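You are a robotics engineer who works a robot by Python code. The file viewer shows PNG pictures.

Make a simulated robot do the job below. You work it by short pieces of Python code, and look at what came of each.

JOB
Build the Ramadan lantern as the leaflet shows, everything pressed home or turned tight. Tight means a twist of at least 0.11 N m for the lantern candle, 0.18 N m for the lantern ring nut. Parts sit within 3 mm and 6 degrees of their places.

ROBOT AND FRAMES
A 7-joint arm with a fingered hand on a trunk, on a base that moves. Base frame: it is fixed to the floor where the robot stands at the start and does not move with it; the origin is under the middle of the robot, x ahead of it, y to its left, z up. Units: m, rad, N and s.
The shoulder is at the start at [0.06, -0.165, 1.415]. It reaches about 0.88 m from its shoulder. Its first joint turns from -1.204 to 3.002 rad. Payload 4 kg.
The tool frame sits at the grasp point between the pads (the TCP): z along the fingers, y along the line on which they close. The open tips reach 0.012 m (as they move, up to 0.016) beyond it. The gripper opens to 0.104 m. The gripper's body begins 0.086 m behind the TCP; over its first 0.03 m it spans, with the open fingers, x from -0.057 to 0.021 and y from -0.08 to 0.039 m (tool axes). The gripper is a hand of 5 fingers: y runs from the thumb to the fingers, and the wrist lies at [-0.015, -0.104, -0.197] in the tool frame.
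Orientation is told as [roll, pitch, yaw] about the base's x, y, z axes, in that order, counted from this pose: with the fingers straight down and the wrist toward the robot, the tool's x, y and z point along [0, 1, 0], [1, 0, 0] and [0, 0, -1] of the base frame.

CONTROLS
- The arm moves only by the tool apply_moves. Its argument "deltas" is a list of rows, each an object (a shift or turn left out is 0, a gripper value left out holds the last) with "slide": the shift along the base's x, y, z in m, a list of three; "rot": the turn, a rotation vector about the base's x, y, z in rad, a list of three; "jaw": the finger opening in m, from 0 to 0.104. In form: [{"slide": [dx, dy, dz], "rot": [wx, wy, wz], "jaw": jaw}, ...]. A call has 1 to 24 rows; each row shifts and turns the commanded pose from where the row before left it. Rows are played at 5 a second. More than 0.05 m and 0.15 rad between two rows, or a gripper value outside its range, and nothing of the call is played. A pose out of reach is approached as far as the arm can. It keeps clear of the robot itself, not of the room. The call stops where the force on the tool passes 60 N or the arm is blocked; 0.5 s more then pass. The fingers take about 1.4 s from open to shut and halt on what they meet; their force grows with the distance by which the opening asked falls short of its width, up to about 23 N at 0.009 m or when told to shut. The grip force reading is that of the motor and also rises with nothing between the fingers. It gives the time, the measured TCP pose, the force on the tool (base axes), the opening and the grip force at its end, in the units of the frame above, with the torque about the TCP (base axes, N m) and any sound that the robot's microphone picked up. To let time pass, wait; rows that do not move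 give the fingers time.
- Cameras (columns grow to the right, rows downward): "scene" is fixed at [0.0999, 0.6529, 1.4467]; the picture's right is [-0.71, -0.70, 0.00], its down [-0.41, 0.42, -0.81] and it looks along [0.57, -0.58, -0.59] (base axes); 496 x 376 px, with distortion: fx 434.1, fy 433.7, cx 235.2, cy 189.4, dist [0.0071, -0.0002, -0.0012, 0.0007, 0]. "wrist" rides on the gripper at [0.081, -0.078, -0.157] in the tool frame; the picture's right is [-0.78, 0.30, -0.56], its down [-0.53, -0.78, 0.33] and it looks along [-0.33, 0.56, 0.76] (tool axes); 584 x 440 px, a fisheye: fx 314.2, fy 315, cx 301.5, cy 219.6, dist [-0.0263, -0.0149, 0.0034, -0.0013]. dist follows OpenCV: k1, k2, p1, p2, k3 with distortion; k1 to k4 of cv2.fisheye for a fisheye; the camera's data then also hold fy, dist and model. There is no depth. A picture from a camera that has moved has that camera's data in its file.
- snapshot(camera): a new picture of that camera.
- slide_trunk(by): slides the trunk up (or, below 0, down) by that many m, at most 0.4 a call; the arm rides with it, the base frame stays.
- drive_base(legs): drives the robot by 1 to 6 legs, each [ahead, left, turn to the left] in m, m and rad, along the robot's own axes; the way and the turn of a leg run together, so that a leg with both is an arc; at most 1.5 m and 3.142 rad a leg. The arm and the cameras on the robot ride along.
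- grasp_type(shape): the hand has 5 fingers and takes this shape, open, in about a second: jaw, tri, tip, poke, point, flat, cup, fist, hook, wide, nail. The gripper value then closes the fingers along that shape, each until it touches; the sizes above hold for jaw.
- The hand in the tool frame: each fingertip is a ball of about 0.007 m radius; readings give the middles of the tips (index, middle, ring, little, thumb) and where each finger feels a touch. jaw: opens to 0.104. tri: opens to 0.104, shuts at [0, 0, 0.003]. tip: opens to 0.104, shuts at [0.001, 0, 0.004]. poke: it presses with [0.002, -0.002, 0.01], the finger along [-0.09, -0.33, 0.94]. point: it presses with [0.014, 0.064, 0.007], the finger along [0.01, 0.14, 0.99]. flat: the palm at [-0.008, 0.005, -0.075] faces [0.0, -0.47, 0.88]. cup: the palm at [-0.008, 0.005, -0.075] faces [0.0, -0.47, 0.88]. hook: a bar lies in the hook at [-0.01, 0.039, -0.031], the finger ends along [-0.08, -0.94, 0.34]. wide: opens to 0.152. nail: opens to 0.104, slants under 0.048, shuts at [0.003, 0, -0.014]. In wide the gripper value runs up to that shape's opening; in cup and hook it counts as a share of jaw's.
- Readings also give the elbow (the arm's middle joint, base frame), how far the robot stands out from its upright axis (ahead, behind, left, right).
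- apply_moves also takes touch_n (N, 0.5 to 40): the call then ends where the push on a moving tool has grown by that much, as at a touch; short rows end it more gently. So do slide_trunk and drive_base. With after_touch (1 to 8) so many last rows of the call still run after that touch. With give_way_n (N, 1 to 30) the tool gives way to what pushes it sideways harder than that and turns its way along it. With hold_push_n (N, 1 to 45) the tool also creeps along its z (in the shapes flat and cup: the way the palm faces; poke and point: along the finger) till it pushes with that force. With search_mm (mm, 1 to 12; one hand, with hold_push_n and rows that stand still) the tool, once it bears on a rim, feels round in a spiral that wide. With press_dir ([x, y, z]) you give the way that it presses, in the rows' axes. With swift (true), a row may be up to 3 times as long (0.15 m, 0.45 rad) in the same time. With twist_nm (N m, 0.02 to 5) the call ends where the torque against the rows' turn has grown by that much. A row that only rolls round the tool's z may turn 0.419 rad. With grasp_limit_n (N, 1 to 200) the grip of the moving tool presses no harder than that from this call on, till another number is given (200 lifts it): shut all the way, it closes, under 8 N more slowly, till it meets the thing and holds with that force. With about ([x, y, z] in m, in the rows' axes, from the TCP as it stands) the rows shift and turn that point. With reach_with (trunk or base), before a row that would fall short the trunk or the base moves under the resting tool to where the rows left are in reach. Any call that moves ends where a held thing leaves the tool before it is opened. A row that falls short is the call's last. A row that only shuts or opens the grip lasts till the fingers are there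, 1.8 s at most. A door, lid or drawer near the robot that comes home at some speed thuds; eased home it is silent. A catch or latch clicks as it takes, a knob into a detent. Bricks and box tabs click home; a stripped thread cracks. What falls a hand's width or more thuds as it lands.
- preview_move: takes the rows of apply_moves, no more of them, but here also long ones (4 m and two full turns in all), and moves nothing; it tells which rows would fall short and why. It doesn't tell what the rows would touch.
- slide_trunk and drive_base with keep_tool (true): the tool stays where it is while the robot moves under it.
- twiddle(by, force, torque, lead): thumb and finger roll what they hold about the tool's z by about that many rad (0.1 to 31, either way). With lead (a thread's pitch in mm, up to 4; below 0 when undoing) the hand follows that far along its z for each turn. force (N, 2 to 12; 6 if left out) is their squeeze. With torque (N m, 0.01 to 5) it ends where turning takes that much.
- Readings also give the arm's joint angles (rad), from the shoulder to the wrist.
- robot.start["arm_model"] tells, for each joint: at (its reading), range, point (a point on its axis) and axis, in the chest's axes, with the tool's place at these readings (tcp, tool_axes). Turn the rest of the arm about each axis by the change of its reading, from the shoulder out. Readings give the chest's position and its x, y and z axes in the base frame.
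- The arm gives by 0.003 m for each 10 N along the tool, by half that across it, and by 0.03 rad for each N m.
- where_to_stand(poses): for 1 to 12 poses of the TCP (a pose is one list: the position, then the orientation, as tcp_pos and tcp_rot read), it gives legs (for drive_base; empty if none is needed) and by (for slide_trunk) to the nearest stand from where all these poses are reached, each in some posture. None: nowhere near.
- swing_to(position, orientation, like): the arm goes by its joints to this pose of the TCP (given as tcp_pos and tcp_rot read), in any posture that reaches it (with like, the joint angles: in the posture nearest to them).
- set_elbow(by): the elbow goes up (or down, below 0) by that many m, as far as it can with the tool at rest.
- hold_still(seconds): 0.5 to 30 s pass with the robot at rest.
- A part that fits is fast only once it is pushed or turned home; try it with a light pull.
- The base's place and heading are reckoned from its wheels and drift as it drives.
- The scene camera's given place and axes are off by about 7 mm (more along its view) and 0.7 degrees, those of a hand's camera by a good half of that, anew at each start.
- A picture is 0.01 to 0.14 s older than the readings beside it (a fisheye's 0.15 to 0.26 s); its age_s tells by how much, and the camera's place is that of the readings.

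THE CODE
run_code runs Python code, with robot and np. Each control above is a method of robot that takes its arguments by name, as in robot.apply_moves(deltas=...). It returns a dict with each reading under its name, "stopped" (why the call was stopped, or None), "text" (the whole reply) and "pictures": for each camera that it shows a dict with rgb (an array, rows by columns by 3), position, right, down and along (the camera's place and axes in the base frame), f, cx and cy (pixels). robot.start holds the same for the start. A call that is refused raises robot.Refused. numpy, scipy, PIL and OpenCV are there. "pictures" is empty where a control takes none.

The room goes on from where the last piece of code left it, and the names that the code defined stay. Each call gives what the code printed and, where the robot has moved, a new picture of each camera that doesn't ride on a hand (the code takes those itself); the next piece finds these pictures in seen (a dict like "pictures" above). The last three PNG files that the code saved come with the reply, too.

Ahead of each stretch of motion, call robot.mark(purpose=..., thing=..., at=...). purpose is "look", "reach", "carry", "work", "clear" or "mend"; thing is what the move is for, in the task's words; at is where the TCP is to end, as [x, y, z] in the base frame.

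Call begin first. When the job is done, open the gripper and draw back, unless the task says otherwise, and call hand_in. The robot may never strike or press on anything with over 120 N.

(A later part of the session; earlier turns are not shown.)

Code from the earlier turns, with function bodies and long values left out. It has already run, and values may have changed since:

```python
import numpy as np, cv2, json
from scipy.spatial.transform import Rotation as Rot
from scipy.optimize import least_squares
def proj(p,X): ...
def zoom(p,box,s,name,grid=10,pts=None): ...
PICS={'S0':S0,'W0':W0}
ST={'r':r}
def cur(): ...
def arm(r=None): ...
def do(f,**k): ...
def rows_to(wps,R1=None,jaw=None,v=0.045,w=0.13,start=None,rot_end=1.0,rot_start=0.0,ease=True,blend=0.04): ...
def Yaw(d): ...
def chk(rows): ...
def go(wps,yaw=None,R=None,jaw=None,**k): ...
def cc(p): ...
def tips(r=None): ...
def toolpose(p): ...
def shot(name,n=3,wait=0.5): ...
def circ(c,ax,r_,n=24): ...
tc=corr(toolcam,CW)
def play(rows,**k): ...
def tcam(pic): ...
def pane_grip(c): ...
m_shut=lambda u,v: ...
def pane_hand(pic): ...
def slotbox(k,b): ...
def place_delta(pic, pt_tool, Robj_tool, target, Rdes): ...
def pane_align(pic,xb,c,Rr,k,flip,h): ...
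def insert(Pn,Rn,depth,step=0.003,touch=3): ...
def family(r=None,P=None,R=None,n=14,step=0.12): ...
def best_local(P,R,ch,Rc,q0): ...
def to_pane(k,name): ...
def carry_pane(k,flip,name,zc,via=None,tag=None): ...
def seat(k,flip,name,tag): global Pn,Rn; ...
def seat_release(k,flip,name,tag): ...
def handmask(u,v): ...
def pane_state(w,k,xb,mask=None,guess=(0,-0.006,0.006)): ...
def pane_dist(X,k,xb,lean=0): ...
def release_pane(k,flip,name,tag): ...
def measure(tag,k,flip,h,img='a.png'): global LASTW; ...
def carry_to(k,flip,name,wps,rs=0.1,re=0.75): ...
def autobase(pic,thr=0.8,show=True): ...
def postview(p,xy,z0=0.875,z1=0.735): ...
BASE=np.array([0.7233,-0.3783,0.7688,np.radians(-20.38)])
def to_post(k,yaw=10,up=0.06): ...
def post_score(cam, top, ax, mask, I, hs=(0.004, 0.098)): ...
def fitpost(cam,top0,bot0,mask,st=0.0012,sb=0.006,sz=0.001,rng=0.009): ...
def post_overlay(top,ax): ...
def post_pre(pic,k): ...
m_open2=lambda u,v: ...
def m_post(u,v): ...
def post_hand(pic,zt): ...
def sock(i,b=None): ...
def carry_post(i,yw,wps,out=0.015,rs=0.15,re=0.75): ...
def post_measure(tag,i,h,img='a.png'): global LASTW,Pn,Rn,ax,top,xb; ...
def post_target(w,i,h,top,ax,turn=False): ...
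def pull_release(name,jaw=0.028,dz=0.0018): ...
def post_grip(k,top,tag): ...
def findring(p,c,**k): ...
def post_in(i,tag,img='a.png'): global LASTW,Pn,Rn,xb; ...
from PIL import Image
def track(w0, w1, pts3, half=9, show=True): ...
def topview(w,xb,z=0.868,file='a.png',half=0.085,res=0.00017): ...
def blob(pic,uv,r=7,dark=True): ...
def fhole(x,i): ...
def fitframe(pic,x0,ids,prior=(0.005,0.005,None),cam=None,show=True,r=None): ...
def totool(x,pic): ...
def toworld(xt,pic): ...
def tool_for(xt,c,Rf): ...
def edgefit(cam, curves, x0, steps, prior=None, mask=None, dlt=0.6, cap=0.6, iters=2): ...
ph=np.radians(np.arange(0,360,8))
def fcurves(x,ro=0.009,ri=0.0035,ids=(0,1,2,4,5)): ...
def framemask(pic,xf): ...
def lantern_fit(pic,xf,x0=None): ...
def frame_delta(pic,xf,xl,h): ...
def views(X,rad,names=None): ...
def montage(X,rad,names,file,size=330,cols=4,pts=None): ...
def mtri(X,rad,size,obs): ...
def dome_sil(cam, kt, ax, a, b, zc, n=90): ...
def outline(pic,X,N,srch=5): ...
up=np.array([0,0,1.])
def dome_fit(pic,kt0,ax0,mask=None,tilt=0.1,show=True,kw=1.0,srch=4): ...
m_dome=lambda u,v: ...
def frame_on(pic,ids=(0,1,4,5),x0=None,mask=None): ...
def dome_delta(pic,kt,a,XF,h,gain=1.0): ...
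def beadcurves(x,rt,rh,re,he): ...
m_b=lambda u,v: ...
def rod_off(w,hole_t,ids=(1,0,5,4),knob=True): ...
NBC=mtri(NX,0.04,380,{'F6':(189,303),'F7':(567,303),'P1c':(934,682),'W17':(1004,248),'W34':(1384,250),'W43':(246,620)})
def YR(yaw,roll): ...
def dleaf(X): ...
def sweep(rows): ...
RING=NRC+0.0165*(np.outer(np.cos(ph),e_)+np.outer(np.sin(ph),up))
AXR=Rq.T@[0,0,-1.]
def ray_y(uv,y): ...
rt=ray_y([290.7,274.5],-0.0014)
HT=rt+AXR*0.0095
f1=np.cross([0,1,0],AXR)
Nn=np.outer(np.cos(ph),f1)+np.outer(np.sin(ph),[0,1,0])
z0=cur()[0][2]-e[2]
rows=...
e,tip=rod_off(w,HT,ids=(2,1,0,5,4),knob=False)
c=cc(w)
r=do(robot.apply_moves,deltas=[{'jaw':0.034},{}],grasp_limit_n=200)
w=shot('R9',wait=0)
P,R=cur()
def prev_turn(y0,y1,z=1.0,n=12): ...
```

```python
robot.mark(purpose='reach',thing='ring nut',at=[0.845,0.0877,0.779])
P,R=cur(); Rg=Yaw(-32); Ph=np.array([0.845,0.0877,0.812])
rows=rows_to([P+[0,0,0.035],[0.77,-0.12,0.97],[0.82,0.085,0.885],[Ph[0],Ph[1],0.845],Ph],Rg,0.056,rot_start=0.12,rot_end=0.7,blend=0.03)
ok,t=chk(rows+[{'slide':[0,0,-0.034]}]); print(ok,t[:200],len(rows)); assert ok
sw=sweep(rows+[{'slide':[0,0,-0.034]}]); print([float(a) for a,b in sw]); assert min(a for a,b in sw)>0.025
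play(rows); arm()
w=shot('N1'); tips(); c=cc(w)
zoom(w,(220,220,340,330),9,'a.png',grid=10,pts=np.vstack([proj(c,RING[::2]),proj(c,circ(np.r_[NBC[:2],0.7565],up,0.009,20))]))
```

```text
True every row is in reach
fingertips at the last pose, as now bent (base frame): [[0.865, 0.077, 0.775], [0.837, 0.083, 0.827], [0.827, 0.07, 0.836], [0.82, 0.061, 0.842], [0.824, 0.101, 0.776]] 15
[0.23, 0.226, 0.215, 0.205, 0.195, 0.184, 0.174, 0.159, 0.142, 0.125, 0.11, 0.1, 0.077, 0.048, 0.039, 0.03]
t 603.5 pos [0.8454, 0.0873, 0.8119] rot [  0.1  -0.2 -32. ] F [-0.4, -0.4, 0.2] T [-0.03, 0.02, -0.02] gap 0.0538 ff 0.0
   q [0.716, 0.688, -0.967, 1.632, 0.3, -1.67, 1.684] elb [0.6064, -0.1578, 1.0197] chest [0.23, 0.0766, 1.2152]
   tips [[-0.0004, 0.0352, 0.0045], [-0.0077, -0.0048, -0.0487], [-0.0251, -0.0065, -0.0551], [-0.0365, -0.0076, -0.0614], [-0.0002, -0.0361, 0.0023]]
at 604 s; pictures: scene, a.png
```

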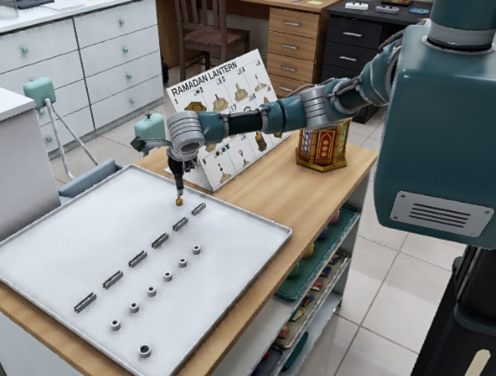

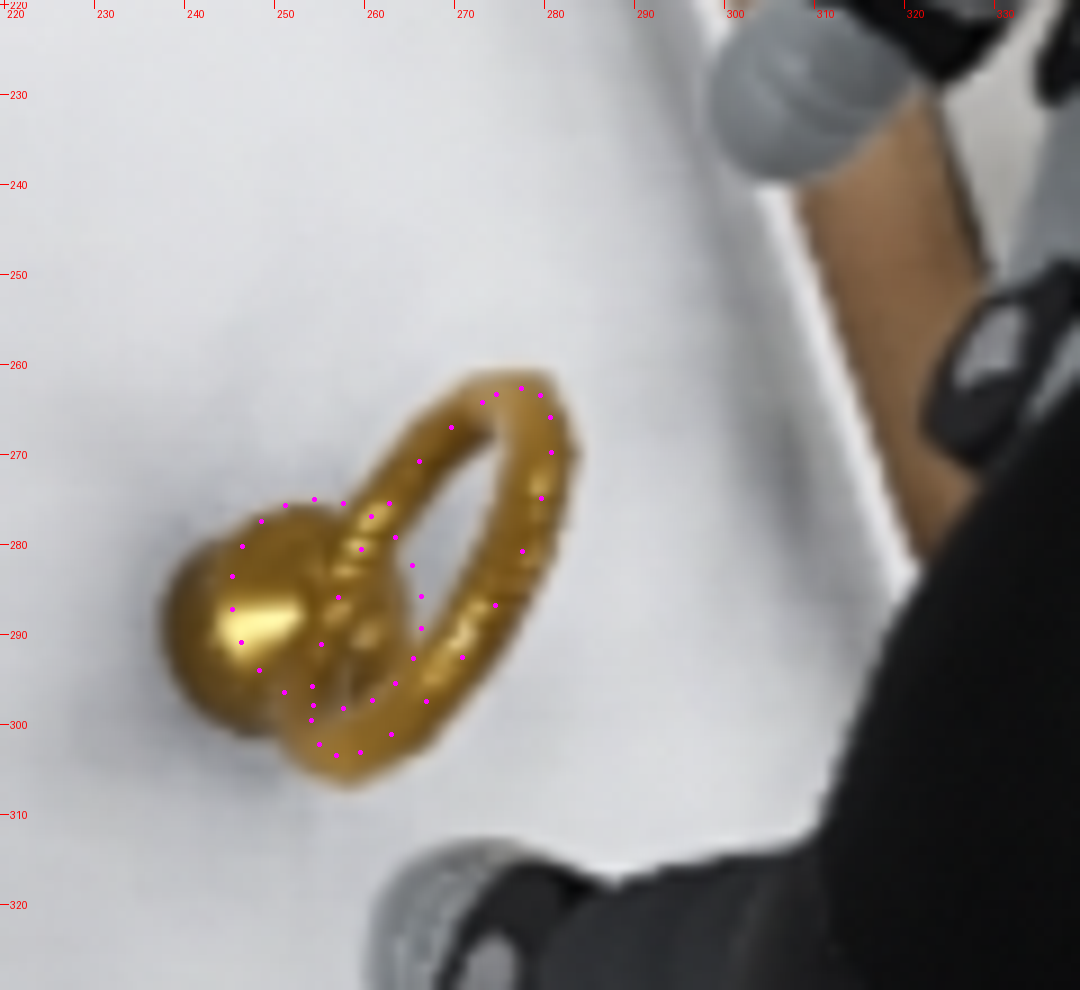

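```python
from scipy.spatial import ConvexHull
th=np.radians(np.arange(0,360,4))
def nut_sd(cam,UV,c0,Rn_,sh):
    # c0: ring centre; Rn_ columns: along the ring, normal, up; sh: R, r, body radius, body bottom and top below the ring centre
    R_,r_,rb,hb,ht=sh; o=np.array(cam['position']); ex,ey,ez=Rn_.T
    C=c0+R_*(np.outer(np.cos(th),ex)+np.outer(np.sin(th),ez)); u=proj(cam,C)
    v=C-o; dist=np.linalg.norm(v,axis=1); s_=np.cross(v,[0.3,0.2,1]); s_/=np.linalg.norm(s_,axis=1)[:,None]; s2=np.cross(v/dist[:,None],s_)
    rp=(np.linalg.norm(proj(cam,C+s_*r_)-u,axis=1)+np.linalg.norm(proj(cam,C+s2*r_)-u,axis=1))/2
    d1=(np.linalg.norm(UV[:,None]-u[None],axis=2)-rp).min(1)
    cr=np.outer(np.cos(th[::2]),ex)+np.outer(np.sin(th[::2]),ey)
    H=ConvexHull(proj(cam,np.vstack([c0-ez*hb+cr*rb,c0-ez*ht+cr*rb]))); d2=(UV@H.equations[:,:2].T+H.equations[:,2]).max(1)
    return d1,d2
def brass(pic):
    g=pic['rgb'].astype(float); return np.clip(((g[...,0]+g[...,1])/2-g[...,2])/((g[...,0]+g[...,1])/2+10)/0.45,0,1)
def nutR(az,tx=0,ty=0): return Rot.from_euler('z',az).as_matrix()@Rot.from_rotvec([tx,ty,0]).as_matrix()
def nut_data(pic,cam,c0,Rn_,sh,band=3.5,mask=None):
    u=proj(cam,c0-Rn_[:,2]*0.006); k=int(0.035*330/np.linalg.norm(c0-np.array(cam['position'])))
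    gx,gy=np.meshgrid(np.arange(int(u[0])-k,int(u[0])+k),np.arange(int(u[1])-k,int(u[1])+k)); UV=np.c_[gx.ravel(),gy.ravel()]
    UV=UV[(UV[:,0]>1)&(UV[:,0]<582)&(UV[:,1]>1)&(UV[:,1]<438)]
    d=np.minimum(*nut_sd(cam,UV.astype(float),c0,Rn_,sh)); UV=UV[np.abs(d)<band]
    g=pic['rgb'].astype(float)[UV[:,1],UV[:,0]]; ok=~((g[:,0]>g[:,1]*1.8))
    if mask is not None: ok&=~mask(UV[:,0],UV[:,1])
    UV=UV[ok]; return UV.astype(float),brass(pic)[UV[:,1],UV[:,0]]
sig=lambda d:1/(1+np.exp(np.clip(d/0.55,-30,30)))
names=['N1','R1','F6','P1c','W17','W34']; sh=np.array([0.0165,0.003,0.009,0.031,0.018]); az=np.radians(-32); c0=np.array([0.845,0.0877,0.7754]); offs=np.zeros((len(names),3))
for it in range(2):
    D={k:nut_data(PICS[k],cc(PICS[k]),c0+offs[j],nutR(az),sh) for j,k in enumerate(names)}
    def res(x):
        out=[]
        for j,k in enumerate(names):
            o_=x[9+3*j:12+3*j]; d=np.minimum(*nut_sd(cc(PICS[k]),D[k][0],x[:3]+o_,nutR(x[3]),x[4:9])); out+=[(sig(d)-D[k][1])/0.3,o_/0.0008]
        return np.concatenate(out+[[(x[2]-x[7]-0.7444)/0.0005]])
    s=least_squares(res,np.r_[c0,az,sh,offs.ravel()],x_scale=np.r_[[0.001]*3,0.03,[0.001]*(5+offs.size)],loss='soft_l1',diff_step=None,max_nfev=25)
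    c0,az,sh,offs=s.x[:3],s.x[3],s.x[4:9],s.x[9:].reshape(-1,3); print(c0,np.degrees(az).round(1),sh,offs[0])
def nut_pts(c0,Rn_,sh):
    ex,ey,ez=Rn_.T; cr=np.outer(np.cos(th[::4]),ex)+np.outer(np.sin(th[::4]),ey)
    return np.vstack([c0+sh[0]*(np.outer(np.cos(th[::3]),ex)+np.outer(np.sin(th[::3]),ez)),c0-ez*sh[3]+cr*sh[2],c0-ez*sh[4]+cr*sh[2]])
NS=sh.copy(); w=PICS['N1']; Pp,Rq=toolpose(w); print('in tool',Rq.T@(c0+offs[0]-Pp),'hand yaw',np.degrees(np.arctan2(Rq[1,1],Rq[0,1])))
zoom(w,(225,250,300,315),14,'a.png',grid=10,pts=proj(cc(w),nut_pts(c0+offs[0],nutR(az),sh)))
zoom(PICS['R1'],(160,250,260,305),11,'b.png',grid=10,pts=proj(cc(PICS['R1']),nut_pts(c0+offs[1],nutR(az),sh)))
```

```text
[0.8448 0.0879 0.7753] -31.9 [0.0154 0.0026 0.009  0.0301 0.0184] [-0.0005  0.0013  0.0013]
[0.8448 0.0879 0.7753] -31.9 [0.0154 0.0026 0.009  0.0301 0.0184] [-0.0005  0.0013  0.0013]
in tool [ 0.001  -0.0018  0.0339] hand yaw -32.1492246040648
at 604 s; pictures: a.png, b.png
```

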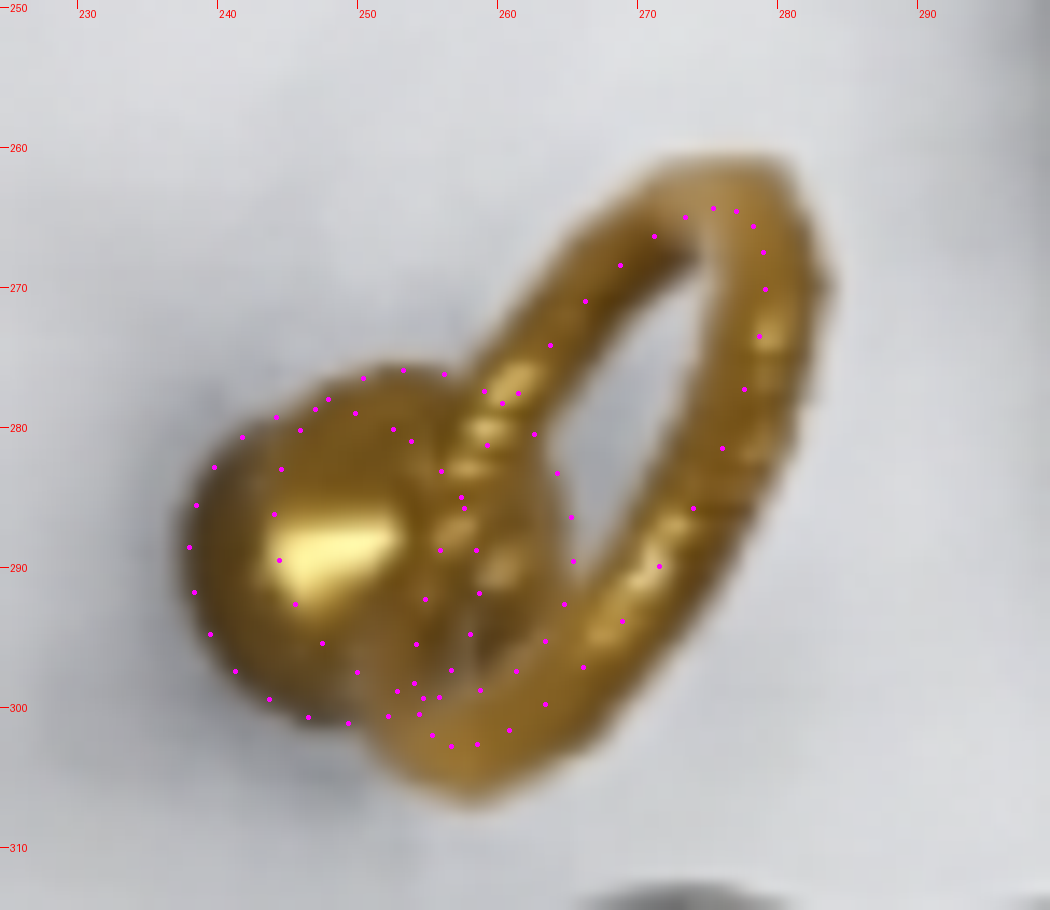

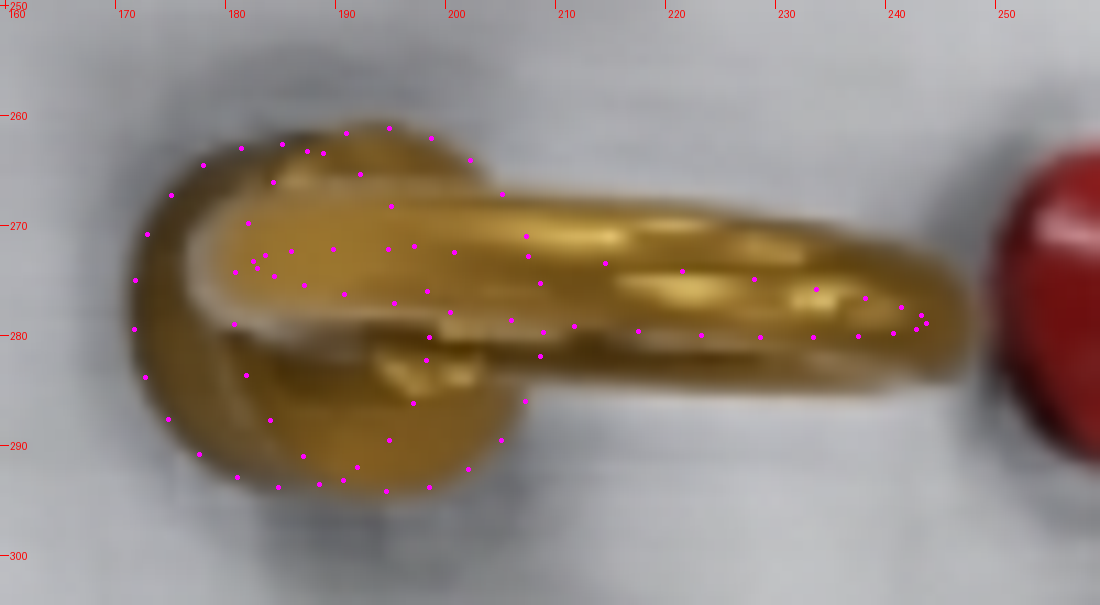

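```python
def nut_fit(pic,c0,az,tilt=0.005,mask=None,zs=0.001,show=True,tx=(0,0),band=3.5):
    cam=cc(pic); x0=np.r_[c0,az,tx]; x=x0.copy()
    for it in range(3):
        UV,B=nut_data(pic,cam,x[:3],nutR(*x[3:]),NS,mask=mask,band=band)
        def res(x): return np.r_[(sig(np.minimum(*nut_sd(cam,UV,x[:3],nutR(*x[3:]),NS)))-B)/0.3,(x[2]-x0[2])/zs,(x[4:]-x0[4:])/tilt]
        s=least_squares(res,x,x_scale=[0.001]*3+[0.03]*3,loss='soft_l1',max_nfev=25); x=s.x
    Pp,Rq=toolpose(pic)
    if show: print('ring centre',x[:3],'az',np.degrees(x[3:]).round(1),'tool',Rq.T@(x[:3]-Pp),'hand yaw %.1f'%np.degrees(np.arctan2(Rq[1,1],Rq[0,1])),'rms %.2f'%np.sqrt(np.mean(s.fun**2)))
    return x
P,R=cur(); d=R@(np.array([0.001,-0.0018,0.0339])-[0.0002,-0.0005,0.0033])
go([P+d*[1,1,0.35],P+d],v=0.014,jaw=0.045,blend=0.005)
w=shot('N2'); tips()
xn=nut_fit(w,c0+offs[0]*0.5,az)
zoom(w,(240,220,350,330),9,'a.png',grid=10,pts=proj(cc(w),nut_pts(xn[:3],nutR(*xn[3:]),NS)))
```

```text
t 605.2 pos [0.8447, 0.0892, 0.7815] rot [  0.1  -0.2 -32. ] F [-0.8, -0.1, -0.6] T [-0.02, 0.04, -0.01] gap 0.0446 ff 0.0
   tips [[0.0006, 0.0305, 0.0035], [-0.0077, -0.0048, -0.0487], [-0.0251, -0.0065, -0.0551], [-0.0365, -0.0076, -0.0614], [0.0003, -0.0307, 0.0023]]
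ring centre [0.8458 0.0898 0.7771] az [-32.1   0.3   0.1] tool [ 0.0004 -0.0004  0.0045] hand yaw -32.1 rms 0.25
at 606 s; pictures: scene, a.png
```

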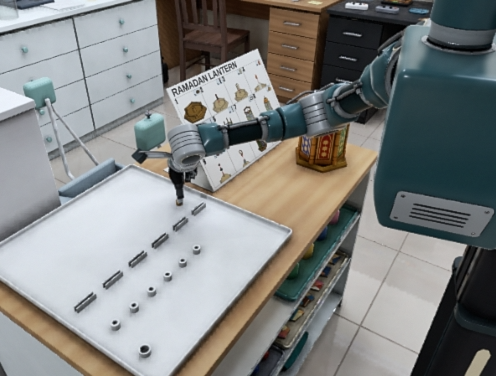

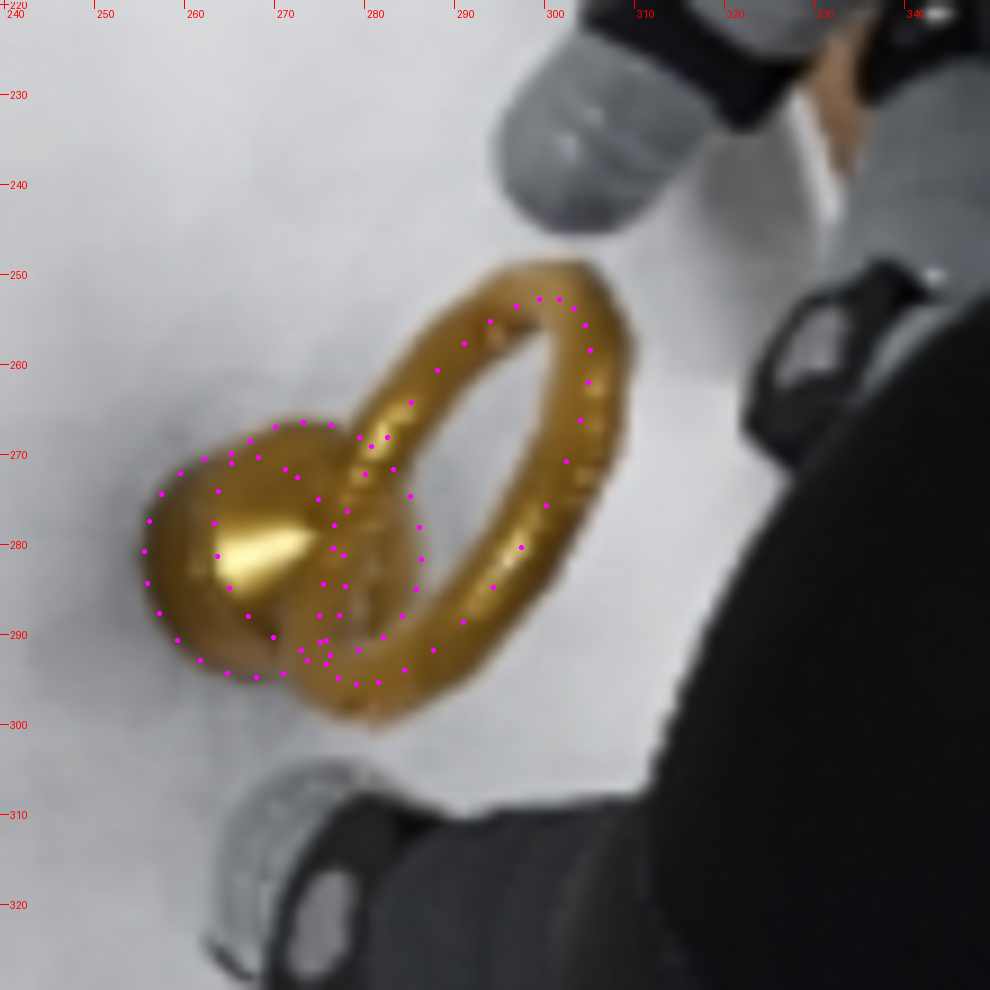

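```python
r=do(robot.apply_moves,deltas=[{'slide':[0,0,-0.0018],'jaw':0.04},{'jaw':0.02},{},{},{}],grasp_limit_n=6); tips()
w=shot('N3')
m_nut=lambda u,v:((v>291)&(u>268))|((v<253)&(u>290))
xn=nut_fit(w,xn[:3],xn[3],tilt=0.03,mask=m_nut,zs=0.002)
zoom(w,(240,220,350,330),9,'a.png',grid=10,pts=proj(cc(w),nut_pts(xn[:3],nutR(*xn[3:]),NS)))
```

```text
t 607.3 pos [0.8446, 0.0879, 0.7802] rot [  0.2  -0.2 -32. ] F [0.1, -0.3, 0.0] T [-0.02, -0.02, -0.05] gap 0.0358 ff 6.2
   > mean force: [0.13, -0.14, 0.2]
   > touch: [[0.0016, 0.0194, 0.0044], -, -, -, [0.0011, -0.019, 0.003]]
   tips [[0.0008, 0.0242, 0.0036], [-0.0076, -0.004, -0.056], [-0.0251, -0.0066, -0.0634], [-0.036, -0.0064, -0.0676], [0.0, -0.0249, 0.0032]]
ring centre [0.8446 0.0901 0.7783] az [-31.8  -0.1   0.2] tool [ 0.0013 -0.0008  0.0022] hand yaw -32.1 rms 0.28
at 608 s; pictures: scene, a.png
```

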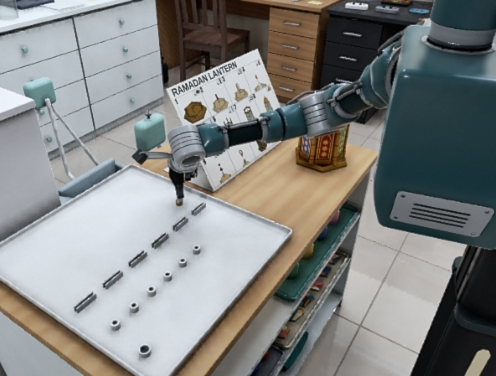

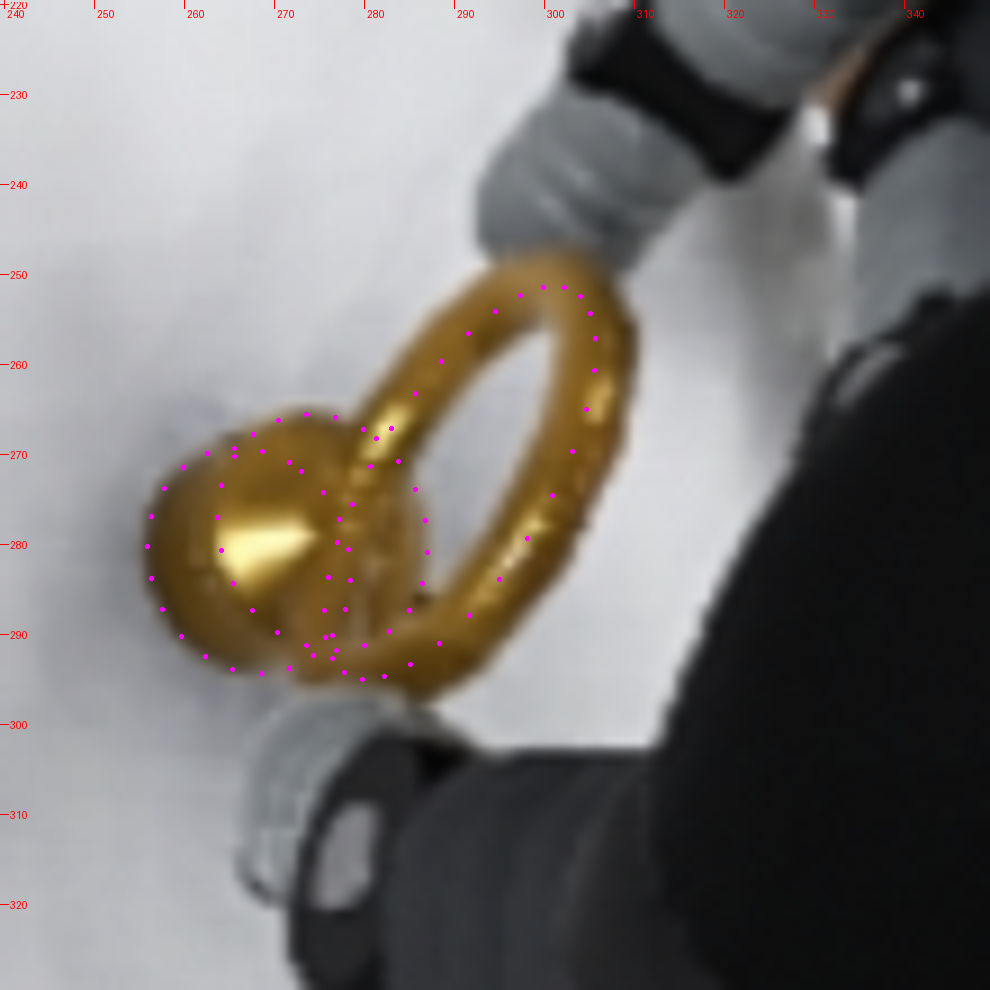

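```python
robot.mark(purpose='carry',thing='ring nut',at=[BASE[0],BASE[1],1.0])
r=do(robot.apply_moves,deltas=[{'slide':[0,0,0.003]},{'slide':[0,0,0.005]}])
w=shot('N4',wait=1.0); tips(); print(ST['r']['finger_force'])
Pp,Rq=toolpose(w)
xn=nut_fit(w,Pp+Rq@[0.001,-0.0005,0.003],xn[3],tilt=0.05,mask=m_nut,zs=0.001)
a=zoom(PICS['N3'],(250,235,325,310),8,'a.png'); b=zoom(w,(250,235,325,310),8,'a.png')
Image.fromarray(np.hstack([np.array(a),np.array(b)])).save('a.png')
```

```text
t 608.6 pos [0.8444, 0.0897, 0.7877] rot [  0.2  -0.1 -32. ] F [0.9, -0.4, -0.3] T [0.02, -0.04, -0.01] gap 0.0358 ff 6.3
   > touch: [[0.0019, 0.0186, 0.003], -, -, -, [0.0011, -0.0186, 0.0045]]
   tips [[0.0008, 0.0242, 0.0036], [-0.0081, -0.0031, -0.0583], [-0.025, -0.0051, -0.0665], [-0.0365, -0.0057, -0.0717], [0.0, -0.0249, 0.0032]]
5.9
ring centre [0.8451 0.0905 0.7839] az [-31.9   0.4   0.6] tool [ 0.0012 -0.0006  0.0027] hand yaw -32.1 rms 0.26
at 610 s; pictures: scene, a.png
```

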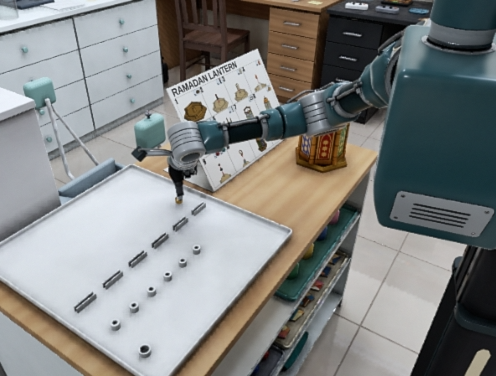

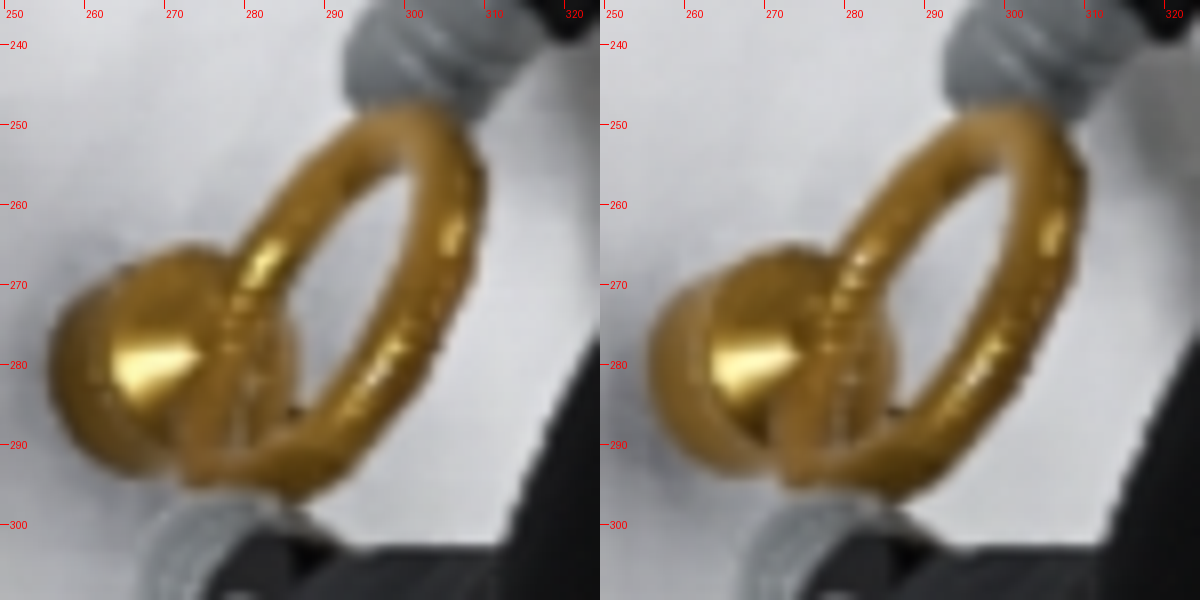

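```python
NT=np.array([0.001,-0.0005,0.0028]); NB=NT+[0,0,0.0301]
P,R=cur(); Re=Yaw(-15); Pe=np.r_[BASE[:2],0.9685+0.010]-Re@NB
rows=rows_to([P+[-0.004,0.004,0.05],[0.81,0.07,0.92],[0.77,-0.12,1.02],Pe+[0.005,0.03,0.014],Pe],Re,None,rot_start=0.25,rot_end=0.9,blend=0.03,v=0.035)
ok,t=chk(rows); print(ok,t[:200],len(rows)); assert ok
sw=sweep(rows); print([float(a) for a,b in sw]); assert min(a for a,b in sw)>0.025
play(rows); arm()
w=shot('N5'); tips(); c=cc(w); Pp,Rq=toolpose(w)
XF=frame_on(w,ids=(2,1,0,5,4))
zoom(w,(225,235,325,315),11,'a.png',grid=10,pts=np.vstack([proj(c,nut_pts(Pp+Rq@NT,Rq@np.array([[0,1,0],[1,0,0],[0,0,-1.]]),NS)),proj(c,circ(XF[:3]+[0,0,0.0785],up,0.007,16))]))
```

```text
True every row is in reach
fingertips at the last pose, as now bent (base frame): [[0.747, -0.386, 1.008], [0.72, -0.386, 1.07], [0.712, -0.402, 1.078], [0.709, -0.414, 1.083], [0.7, -0.373, 1.009]] 19
[0.04, 0.056, 0.077, 0.1, 0.121, 0.129, 0.14, 0.156, 0.172, 0.189, 0.203, 0.212, 0.221, 0.229, 0.236, 0.243, 0.251, 0.256, 0.258]
t 614.6 pos [0.7229, -0.3795, 1.0141] rot [  0.2  -0.1 -15.3] F [0.1, -0.5, -0.7] T [0.0, 0.01, -0.02] gap 0.0318 ff 2.9
   > touch: [[0.0003, 0.0194, 0.0052], -, -, -, [0.0012, -0.0192, 0.0046]]
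   q [0.677, 2.292, -1.297, 1.918, 1.567, -0.394, 0.621] elb [0.3446, -0.3464, 1.3827] chest [0.2287, 0.0746, 1.2129]
   tips [[0.0008, 0.0242, 0.0036], [-0.0078, -0.004, -0.0535], [-0.025, -0.0062, -0.0616], [-0.0362, -0.0071, -0.0679], [0.0, -0.0249, 0.0032]]
frame [ 0.724  -0.3779  0.8808] [  0.02  -0.02 -20.22] 0.656
at 615 s; pictures: scene, a.png
```

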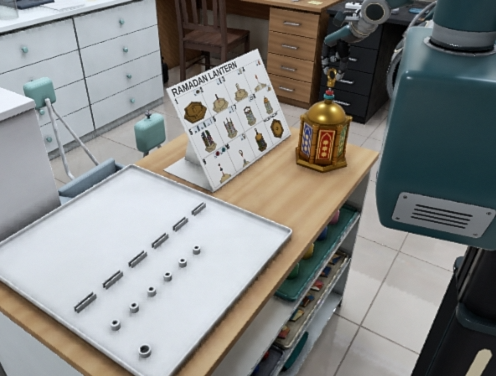

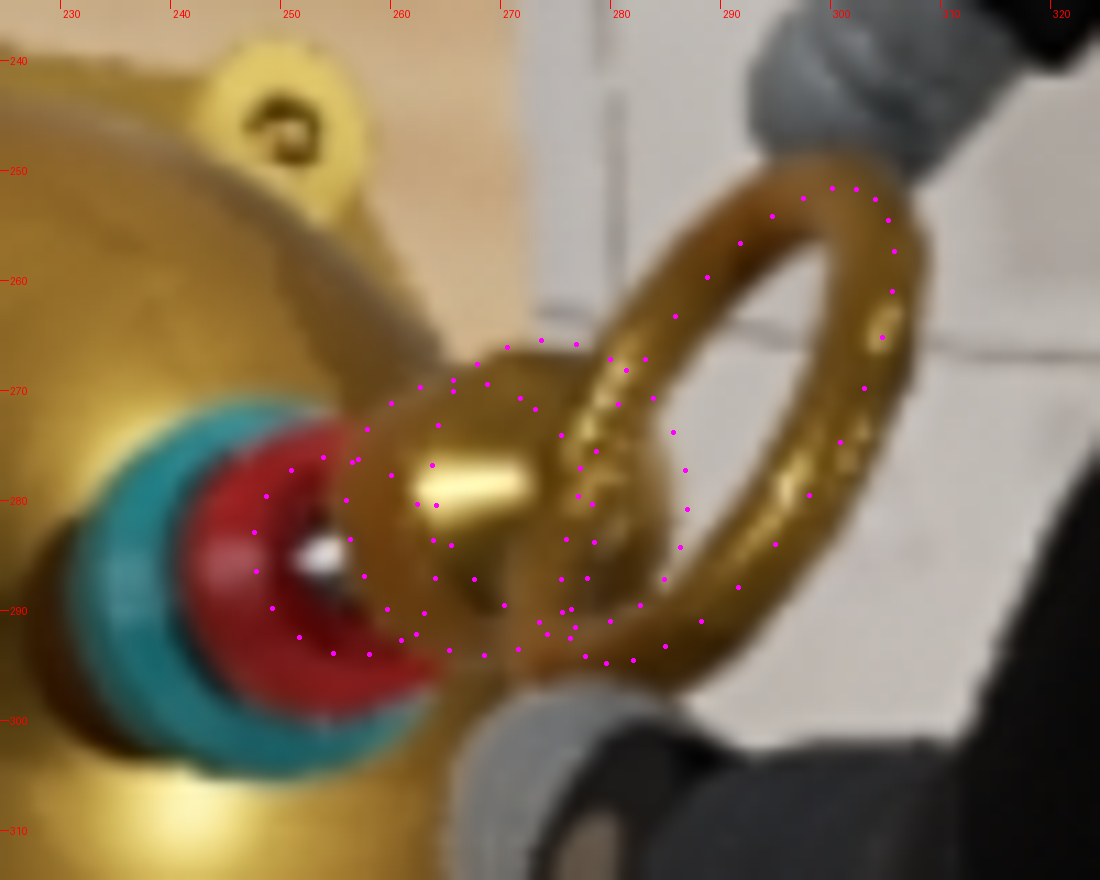

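```python
w=PICS['N5']; Pp,Rq=toolpose(w); c=cc(w)
m2=lambda u,v:m_nut(u,v)|(u<273)
xn=nut_fit(w,Pp+Rq@[0.001,-0.0005,0.0041],np.radians(-15.2),tilt=0.03,mask=m2,zs=0.0008)
Rn_=nutR(*xn[3:]); nb=xn[:3]-Rn_[:,2]*NS[3]; NB=Rq.T@(nb-Pp); print('nut bottom in tool',NB)
tip=XF[:3]+[0,0,0.087]; print('nut bottom - rod top',nb-tip)
zoom(w,(225,235,325,315),11,'a.png',grid=10,pts=np.vstack([proj(c,nut_pts(xn[:3],Rn_,NS)),proj(c,circ(XF[:3]+[0,0,0.0785],up,0.003,10)),proj(c,circ(XF[:3]+[0,0,0.0735],up,0.0105,24))]))
```

```text
ring centre [ 0.7188 -0.3719  1.0168] az [-16.1  -0.9  -2.5] tool [ 0.0053 -0.0058 -0.0045] hand yaw -15.4 rms 0.45
nut bottom in tool [ 0.0047 -0.0046  0.0256]
nut bottom - rod top [-0.0041  0.0052  0.019 ]
at 615 s; pictures: a.png
```

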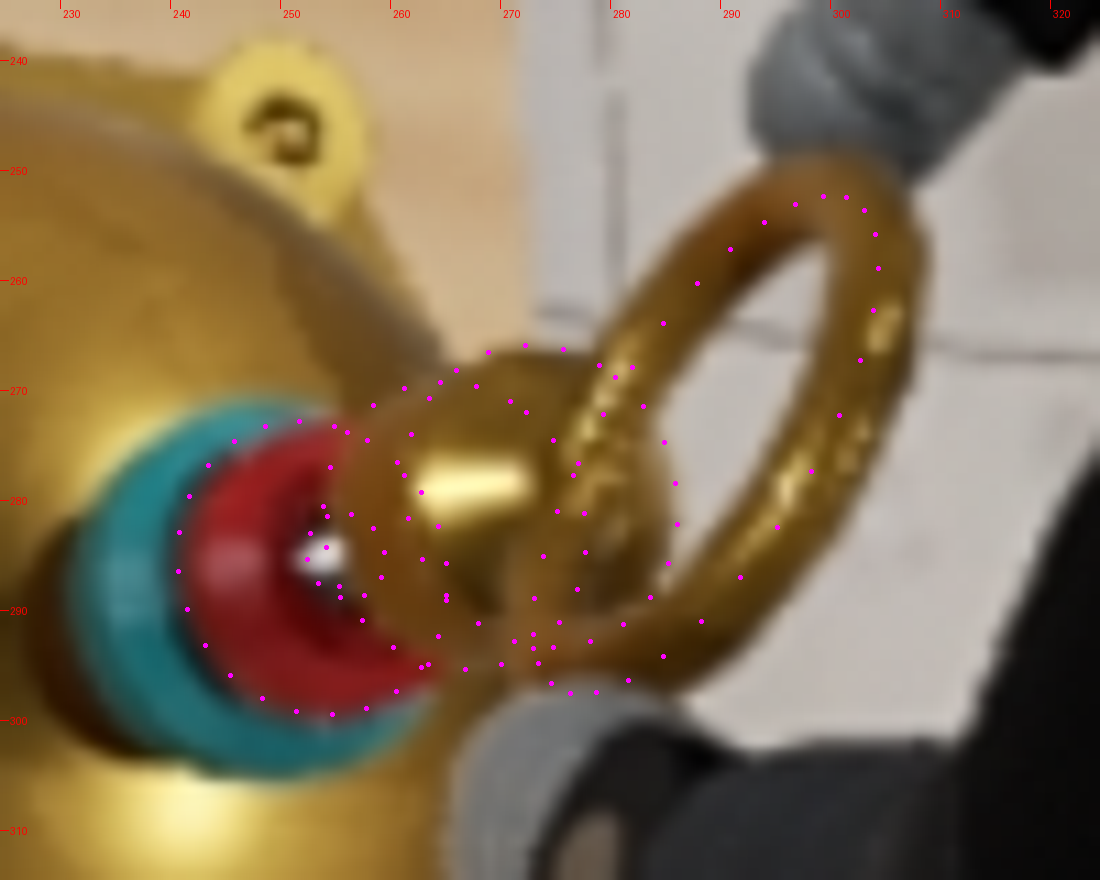

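```python
NT=np.array([0.001,-0.0005,0.0041]); NB=NT+[0,0,0.0301]; RNT=np.array([[0,1,0],[1,0,0],[0,0,-1.]])
print('nut bottom - rod top',Pp+Rq@NB-tip)
zoom(w,(225,235,325,315),11,'a.png',grid=10,pts=np.vstack([proj(c,nut_pts(Pp+Rq@NT,Rq@RNT,NS))]))
```

```text
nut bottom - rod top [-0.0011  0.0006  0.0103]
at 615 s; pictures: a.png
```

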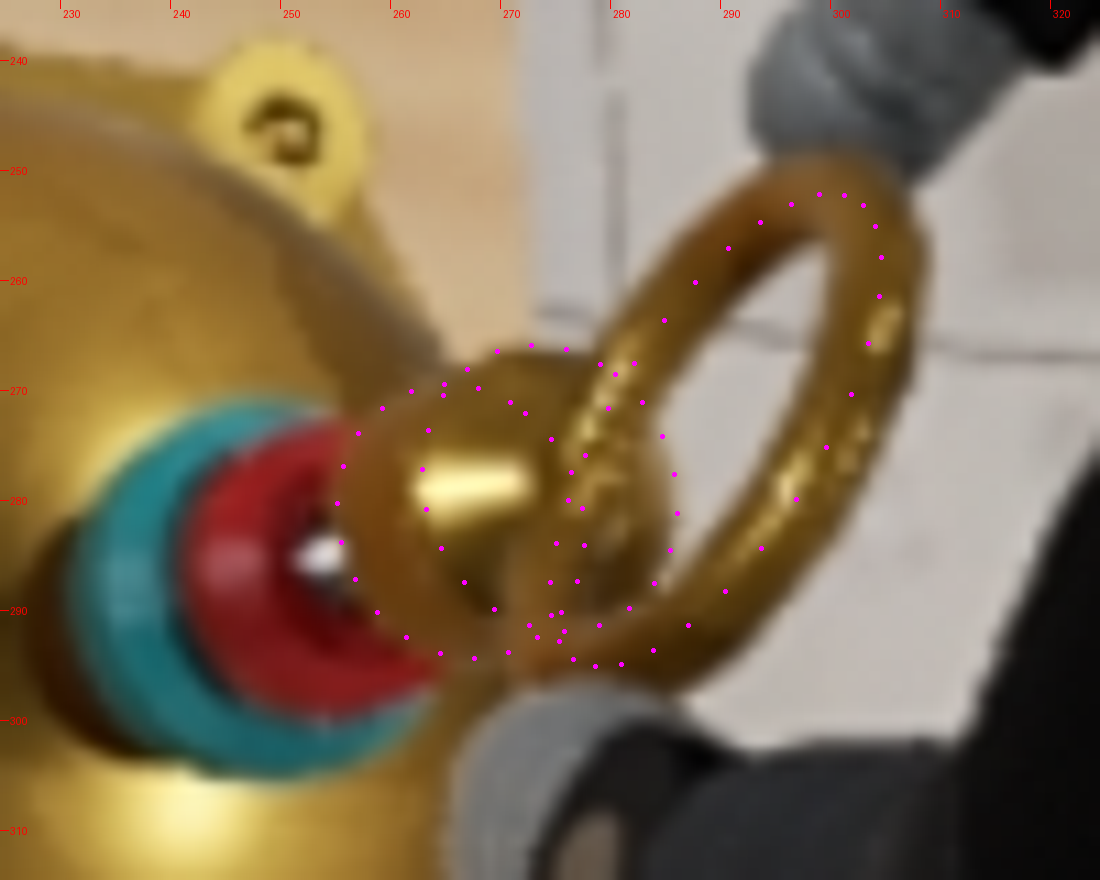

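```python
r=do(robot.apply_moves,deltas=[{'slide':[0.0009,-0.0005,-0.004]},{'slide':[0,0,-0.004]}])
w=shot('N6'); e,tip=rod_off(w,NB,ids=(2,1,0,5,4),knob=False)
assert np.linalg.norm(e[:2])<0.002
z0=cur()[0][2]-e[2]
rows=[{'slide':[-e[0]*0.8,-e[1]*0.8,-0.0005]}]+[{'slide':[0,0,-0.001]}]*12
r=do(robot.apply_moves,deltas=rows,touch_n=1.8); print('depth',z0-r['tcp_pos'][2])
w=shot('N7'); print(ST['r']['mean force']); e,tip=rod_off(w,NB,ids=(2,1,0,5,4),knob=False); c=cc(w); Pp,Rq=toolpose(w)
a=zoom(PICS['N6'],(235,235,325,315),7,'a.png',pts=proj(tc,nut_pts(NT,RNT,NS))); b=zoom(w,(235,235,325,315),7,'a.png',pts=proj(tc,nut_pts(NT,RNT,NS)))
Image.fromarray(np.hstack([np.array(a),np.array(b)])).save('a.png')
```

```text
t 615.9 pos [0.7233, -0.379, 1.0039] rot [  0.2  -0.1 -15.3] F [-0.5, 0.4, 0.5] T [-0.03, 0.01, 0.03] gap 0.0318 ff 3.1
   > touch: [[0.0009, 0.0189, 0.0048], -, -, -, [0.0011, -0.0195, 0.0045]]
frame [ 0.7233 -0.3781  0.8808] [  0.02  -0.02 -20.19] 0.649
hole bottom - rod top [0.0007 0.0001 0.0022]
t 618.0 pos [0.7223, -0.3802, 1.0027] rot [  0.2  -0.1 -15.3] F [-3.2, 0.3, 1.3] T [-0.04, 0.02, 0.01] gap 0.0274 ff 3.0
   > touch: [[0.0062, 0.0179, 0.0046], -, -, -, [-0.0005, -0.0161, 0.0045]]
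   > stopped in row 5: the force on the tool changed by as much as was asked; the commanded pose now lies on the row's line, as far along as the tool got
depth -0.0008040728718508028
[-2.59, -0.48, 0.6]
frame [ 0.724  -0.3781  0.8805] [  0.03  -0.01 -20.2 ] 0.644
hole bottom - rod top [-0.0002 -0.0015 -0.0004]
at 619 s; pictures: scene, a.png
```

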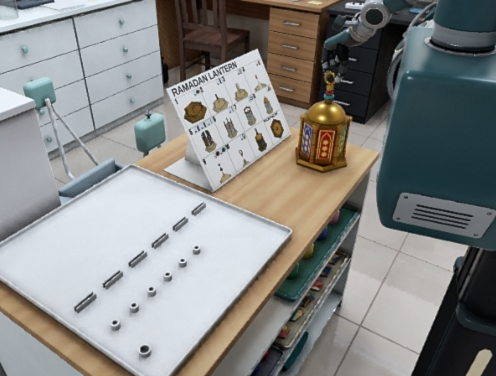

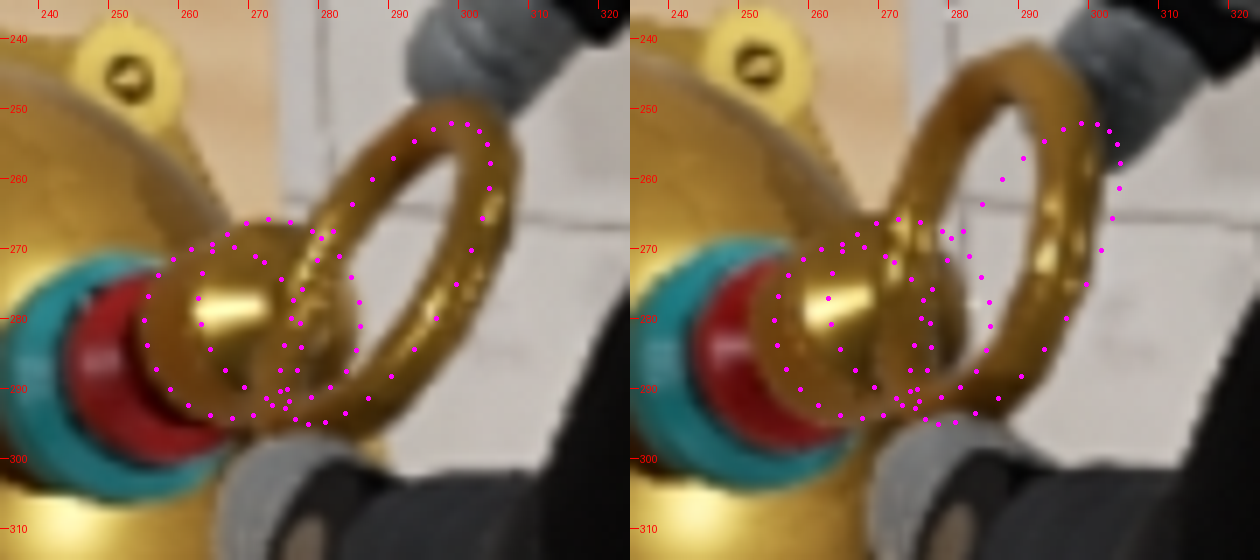

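```python
def brass(pic):
    g=pic['rgb'].astype(float); y=(g[...,0]+g[...,1])/2
    return np.clip(((y-g[...,2])/(y+10)-0.12)/0.45,0,1)
w=PICS['N7']; c=cc(w); Pp,Rq=toolpose(w); XF=frame_on(w,ids=(2,1,0,5,4)); print(w['tips'])
m3=lambda u,v:(v>290)|((u>295)&(v<262))|(u<276)
for a0 in (0,15,25):
    xn=nut_fit(w,XF[:3]+[0,0,0.087+0.029],np.radians(a0),tilt=0.05,mask=m3,zs=0.001,band=5); print('   rel. rod top',xn[:3]-nutR(*xn[3:])[:,2]*NS[3]-XF[:3]-[0,0,0.087])
zoom(w,(230,230,320,310),12,'a.png',grid=10,pts=np.vstack([proj(c,nut_pts(xn[:3],nutR(*xn[3:]),NS)),proj(c,circ(XF[:3]+[0,0,0.0735],up,0.0105,24))]))
zoom(w,(230,230,320,310),12,'b.png',grid=10,pts=np.vstack([proj(c,nut_pts(XF[:3]+[0,0,0.087+0.0301-0.002],nutR(np.radians(10)),NS))]))
```

```text
frame [ 0.724  -0.3781  0.8805] [  0.03  -0.01 -20.2 ] 0.644
[[ 0.0012  0.0177  0.0026]
 [-0.0078 -0.004  -0.0535]
 [-0.0244 -0.0059 -0.0625]
 [-0.0372 -0.007  -0.0676]
 [-0.0008 -0.0219  0.0028]]
ring centre [ 0.7266 -0.3775  0.9946] az [ 0.3 -1.3  7.1] tool [0.0039 0.0017 0.0067] hand yaw -15.4 rms 0.29
   rel. rod top [-0.0012 -0.0001 -0.0027]
ring centre [ 0.7266 -0.3775  0.9946] az [ 0.3 -1.3  7.1] tool [0.0039 0.0017 0.0067] hand yaw -15.4 rms 0.29
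   rel. rod top [-0.0012 -0.0001 -0.0027]
ring centre [ 0.7266 -0.3775  0.9946] az [ 0.3 -1.3  7.1] tool [0.0039 0.0017 0.0067] hand yaw -15.4 rms 0.29
   rel. rod top [-0.0012 -0.0001 -0.0027]
at 619 s; pictures: a.png, b.png
```

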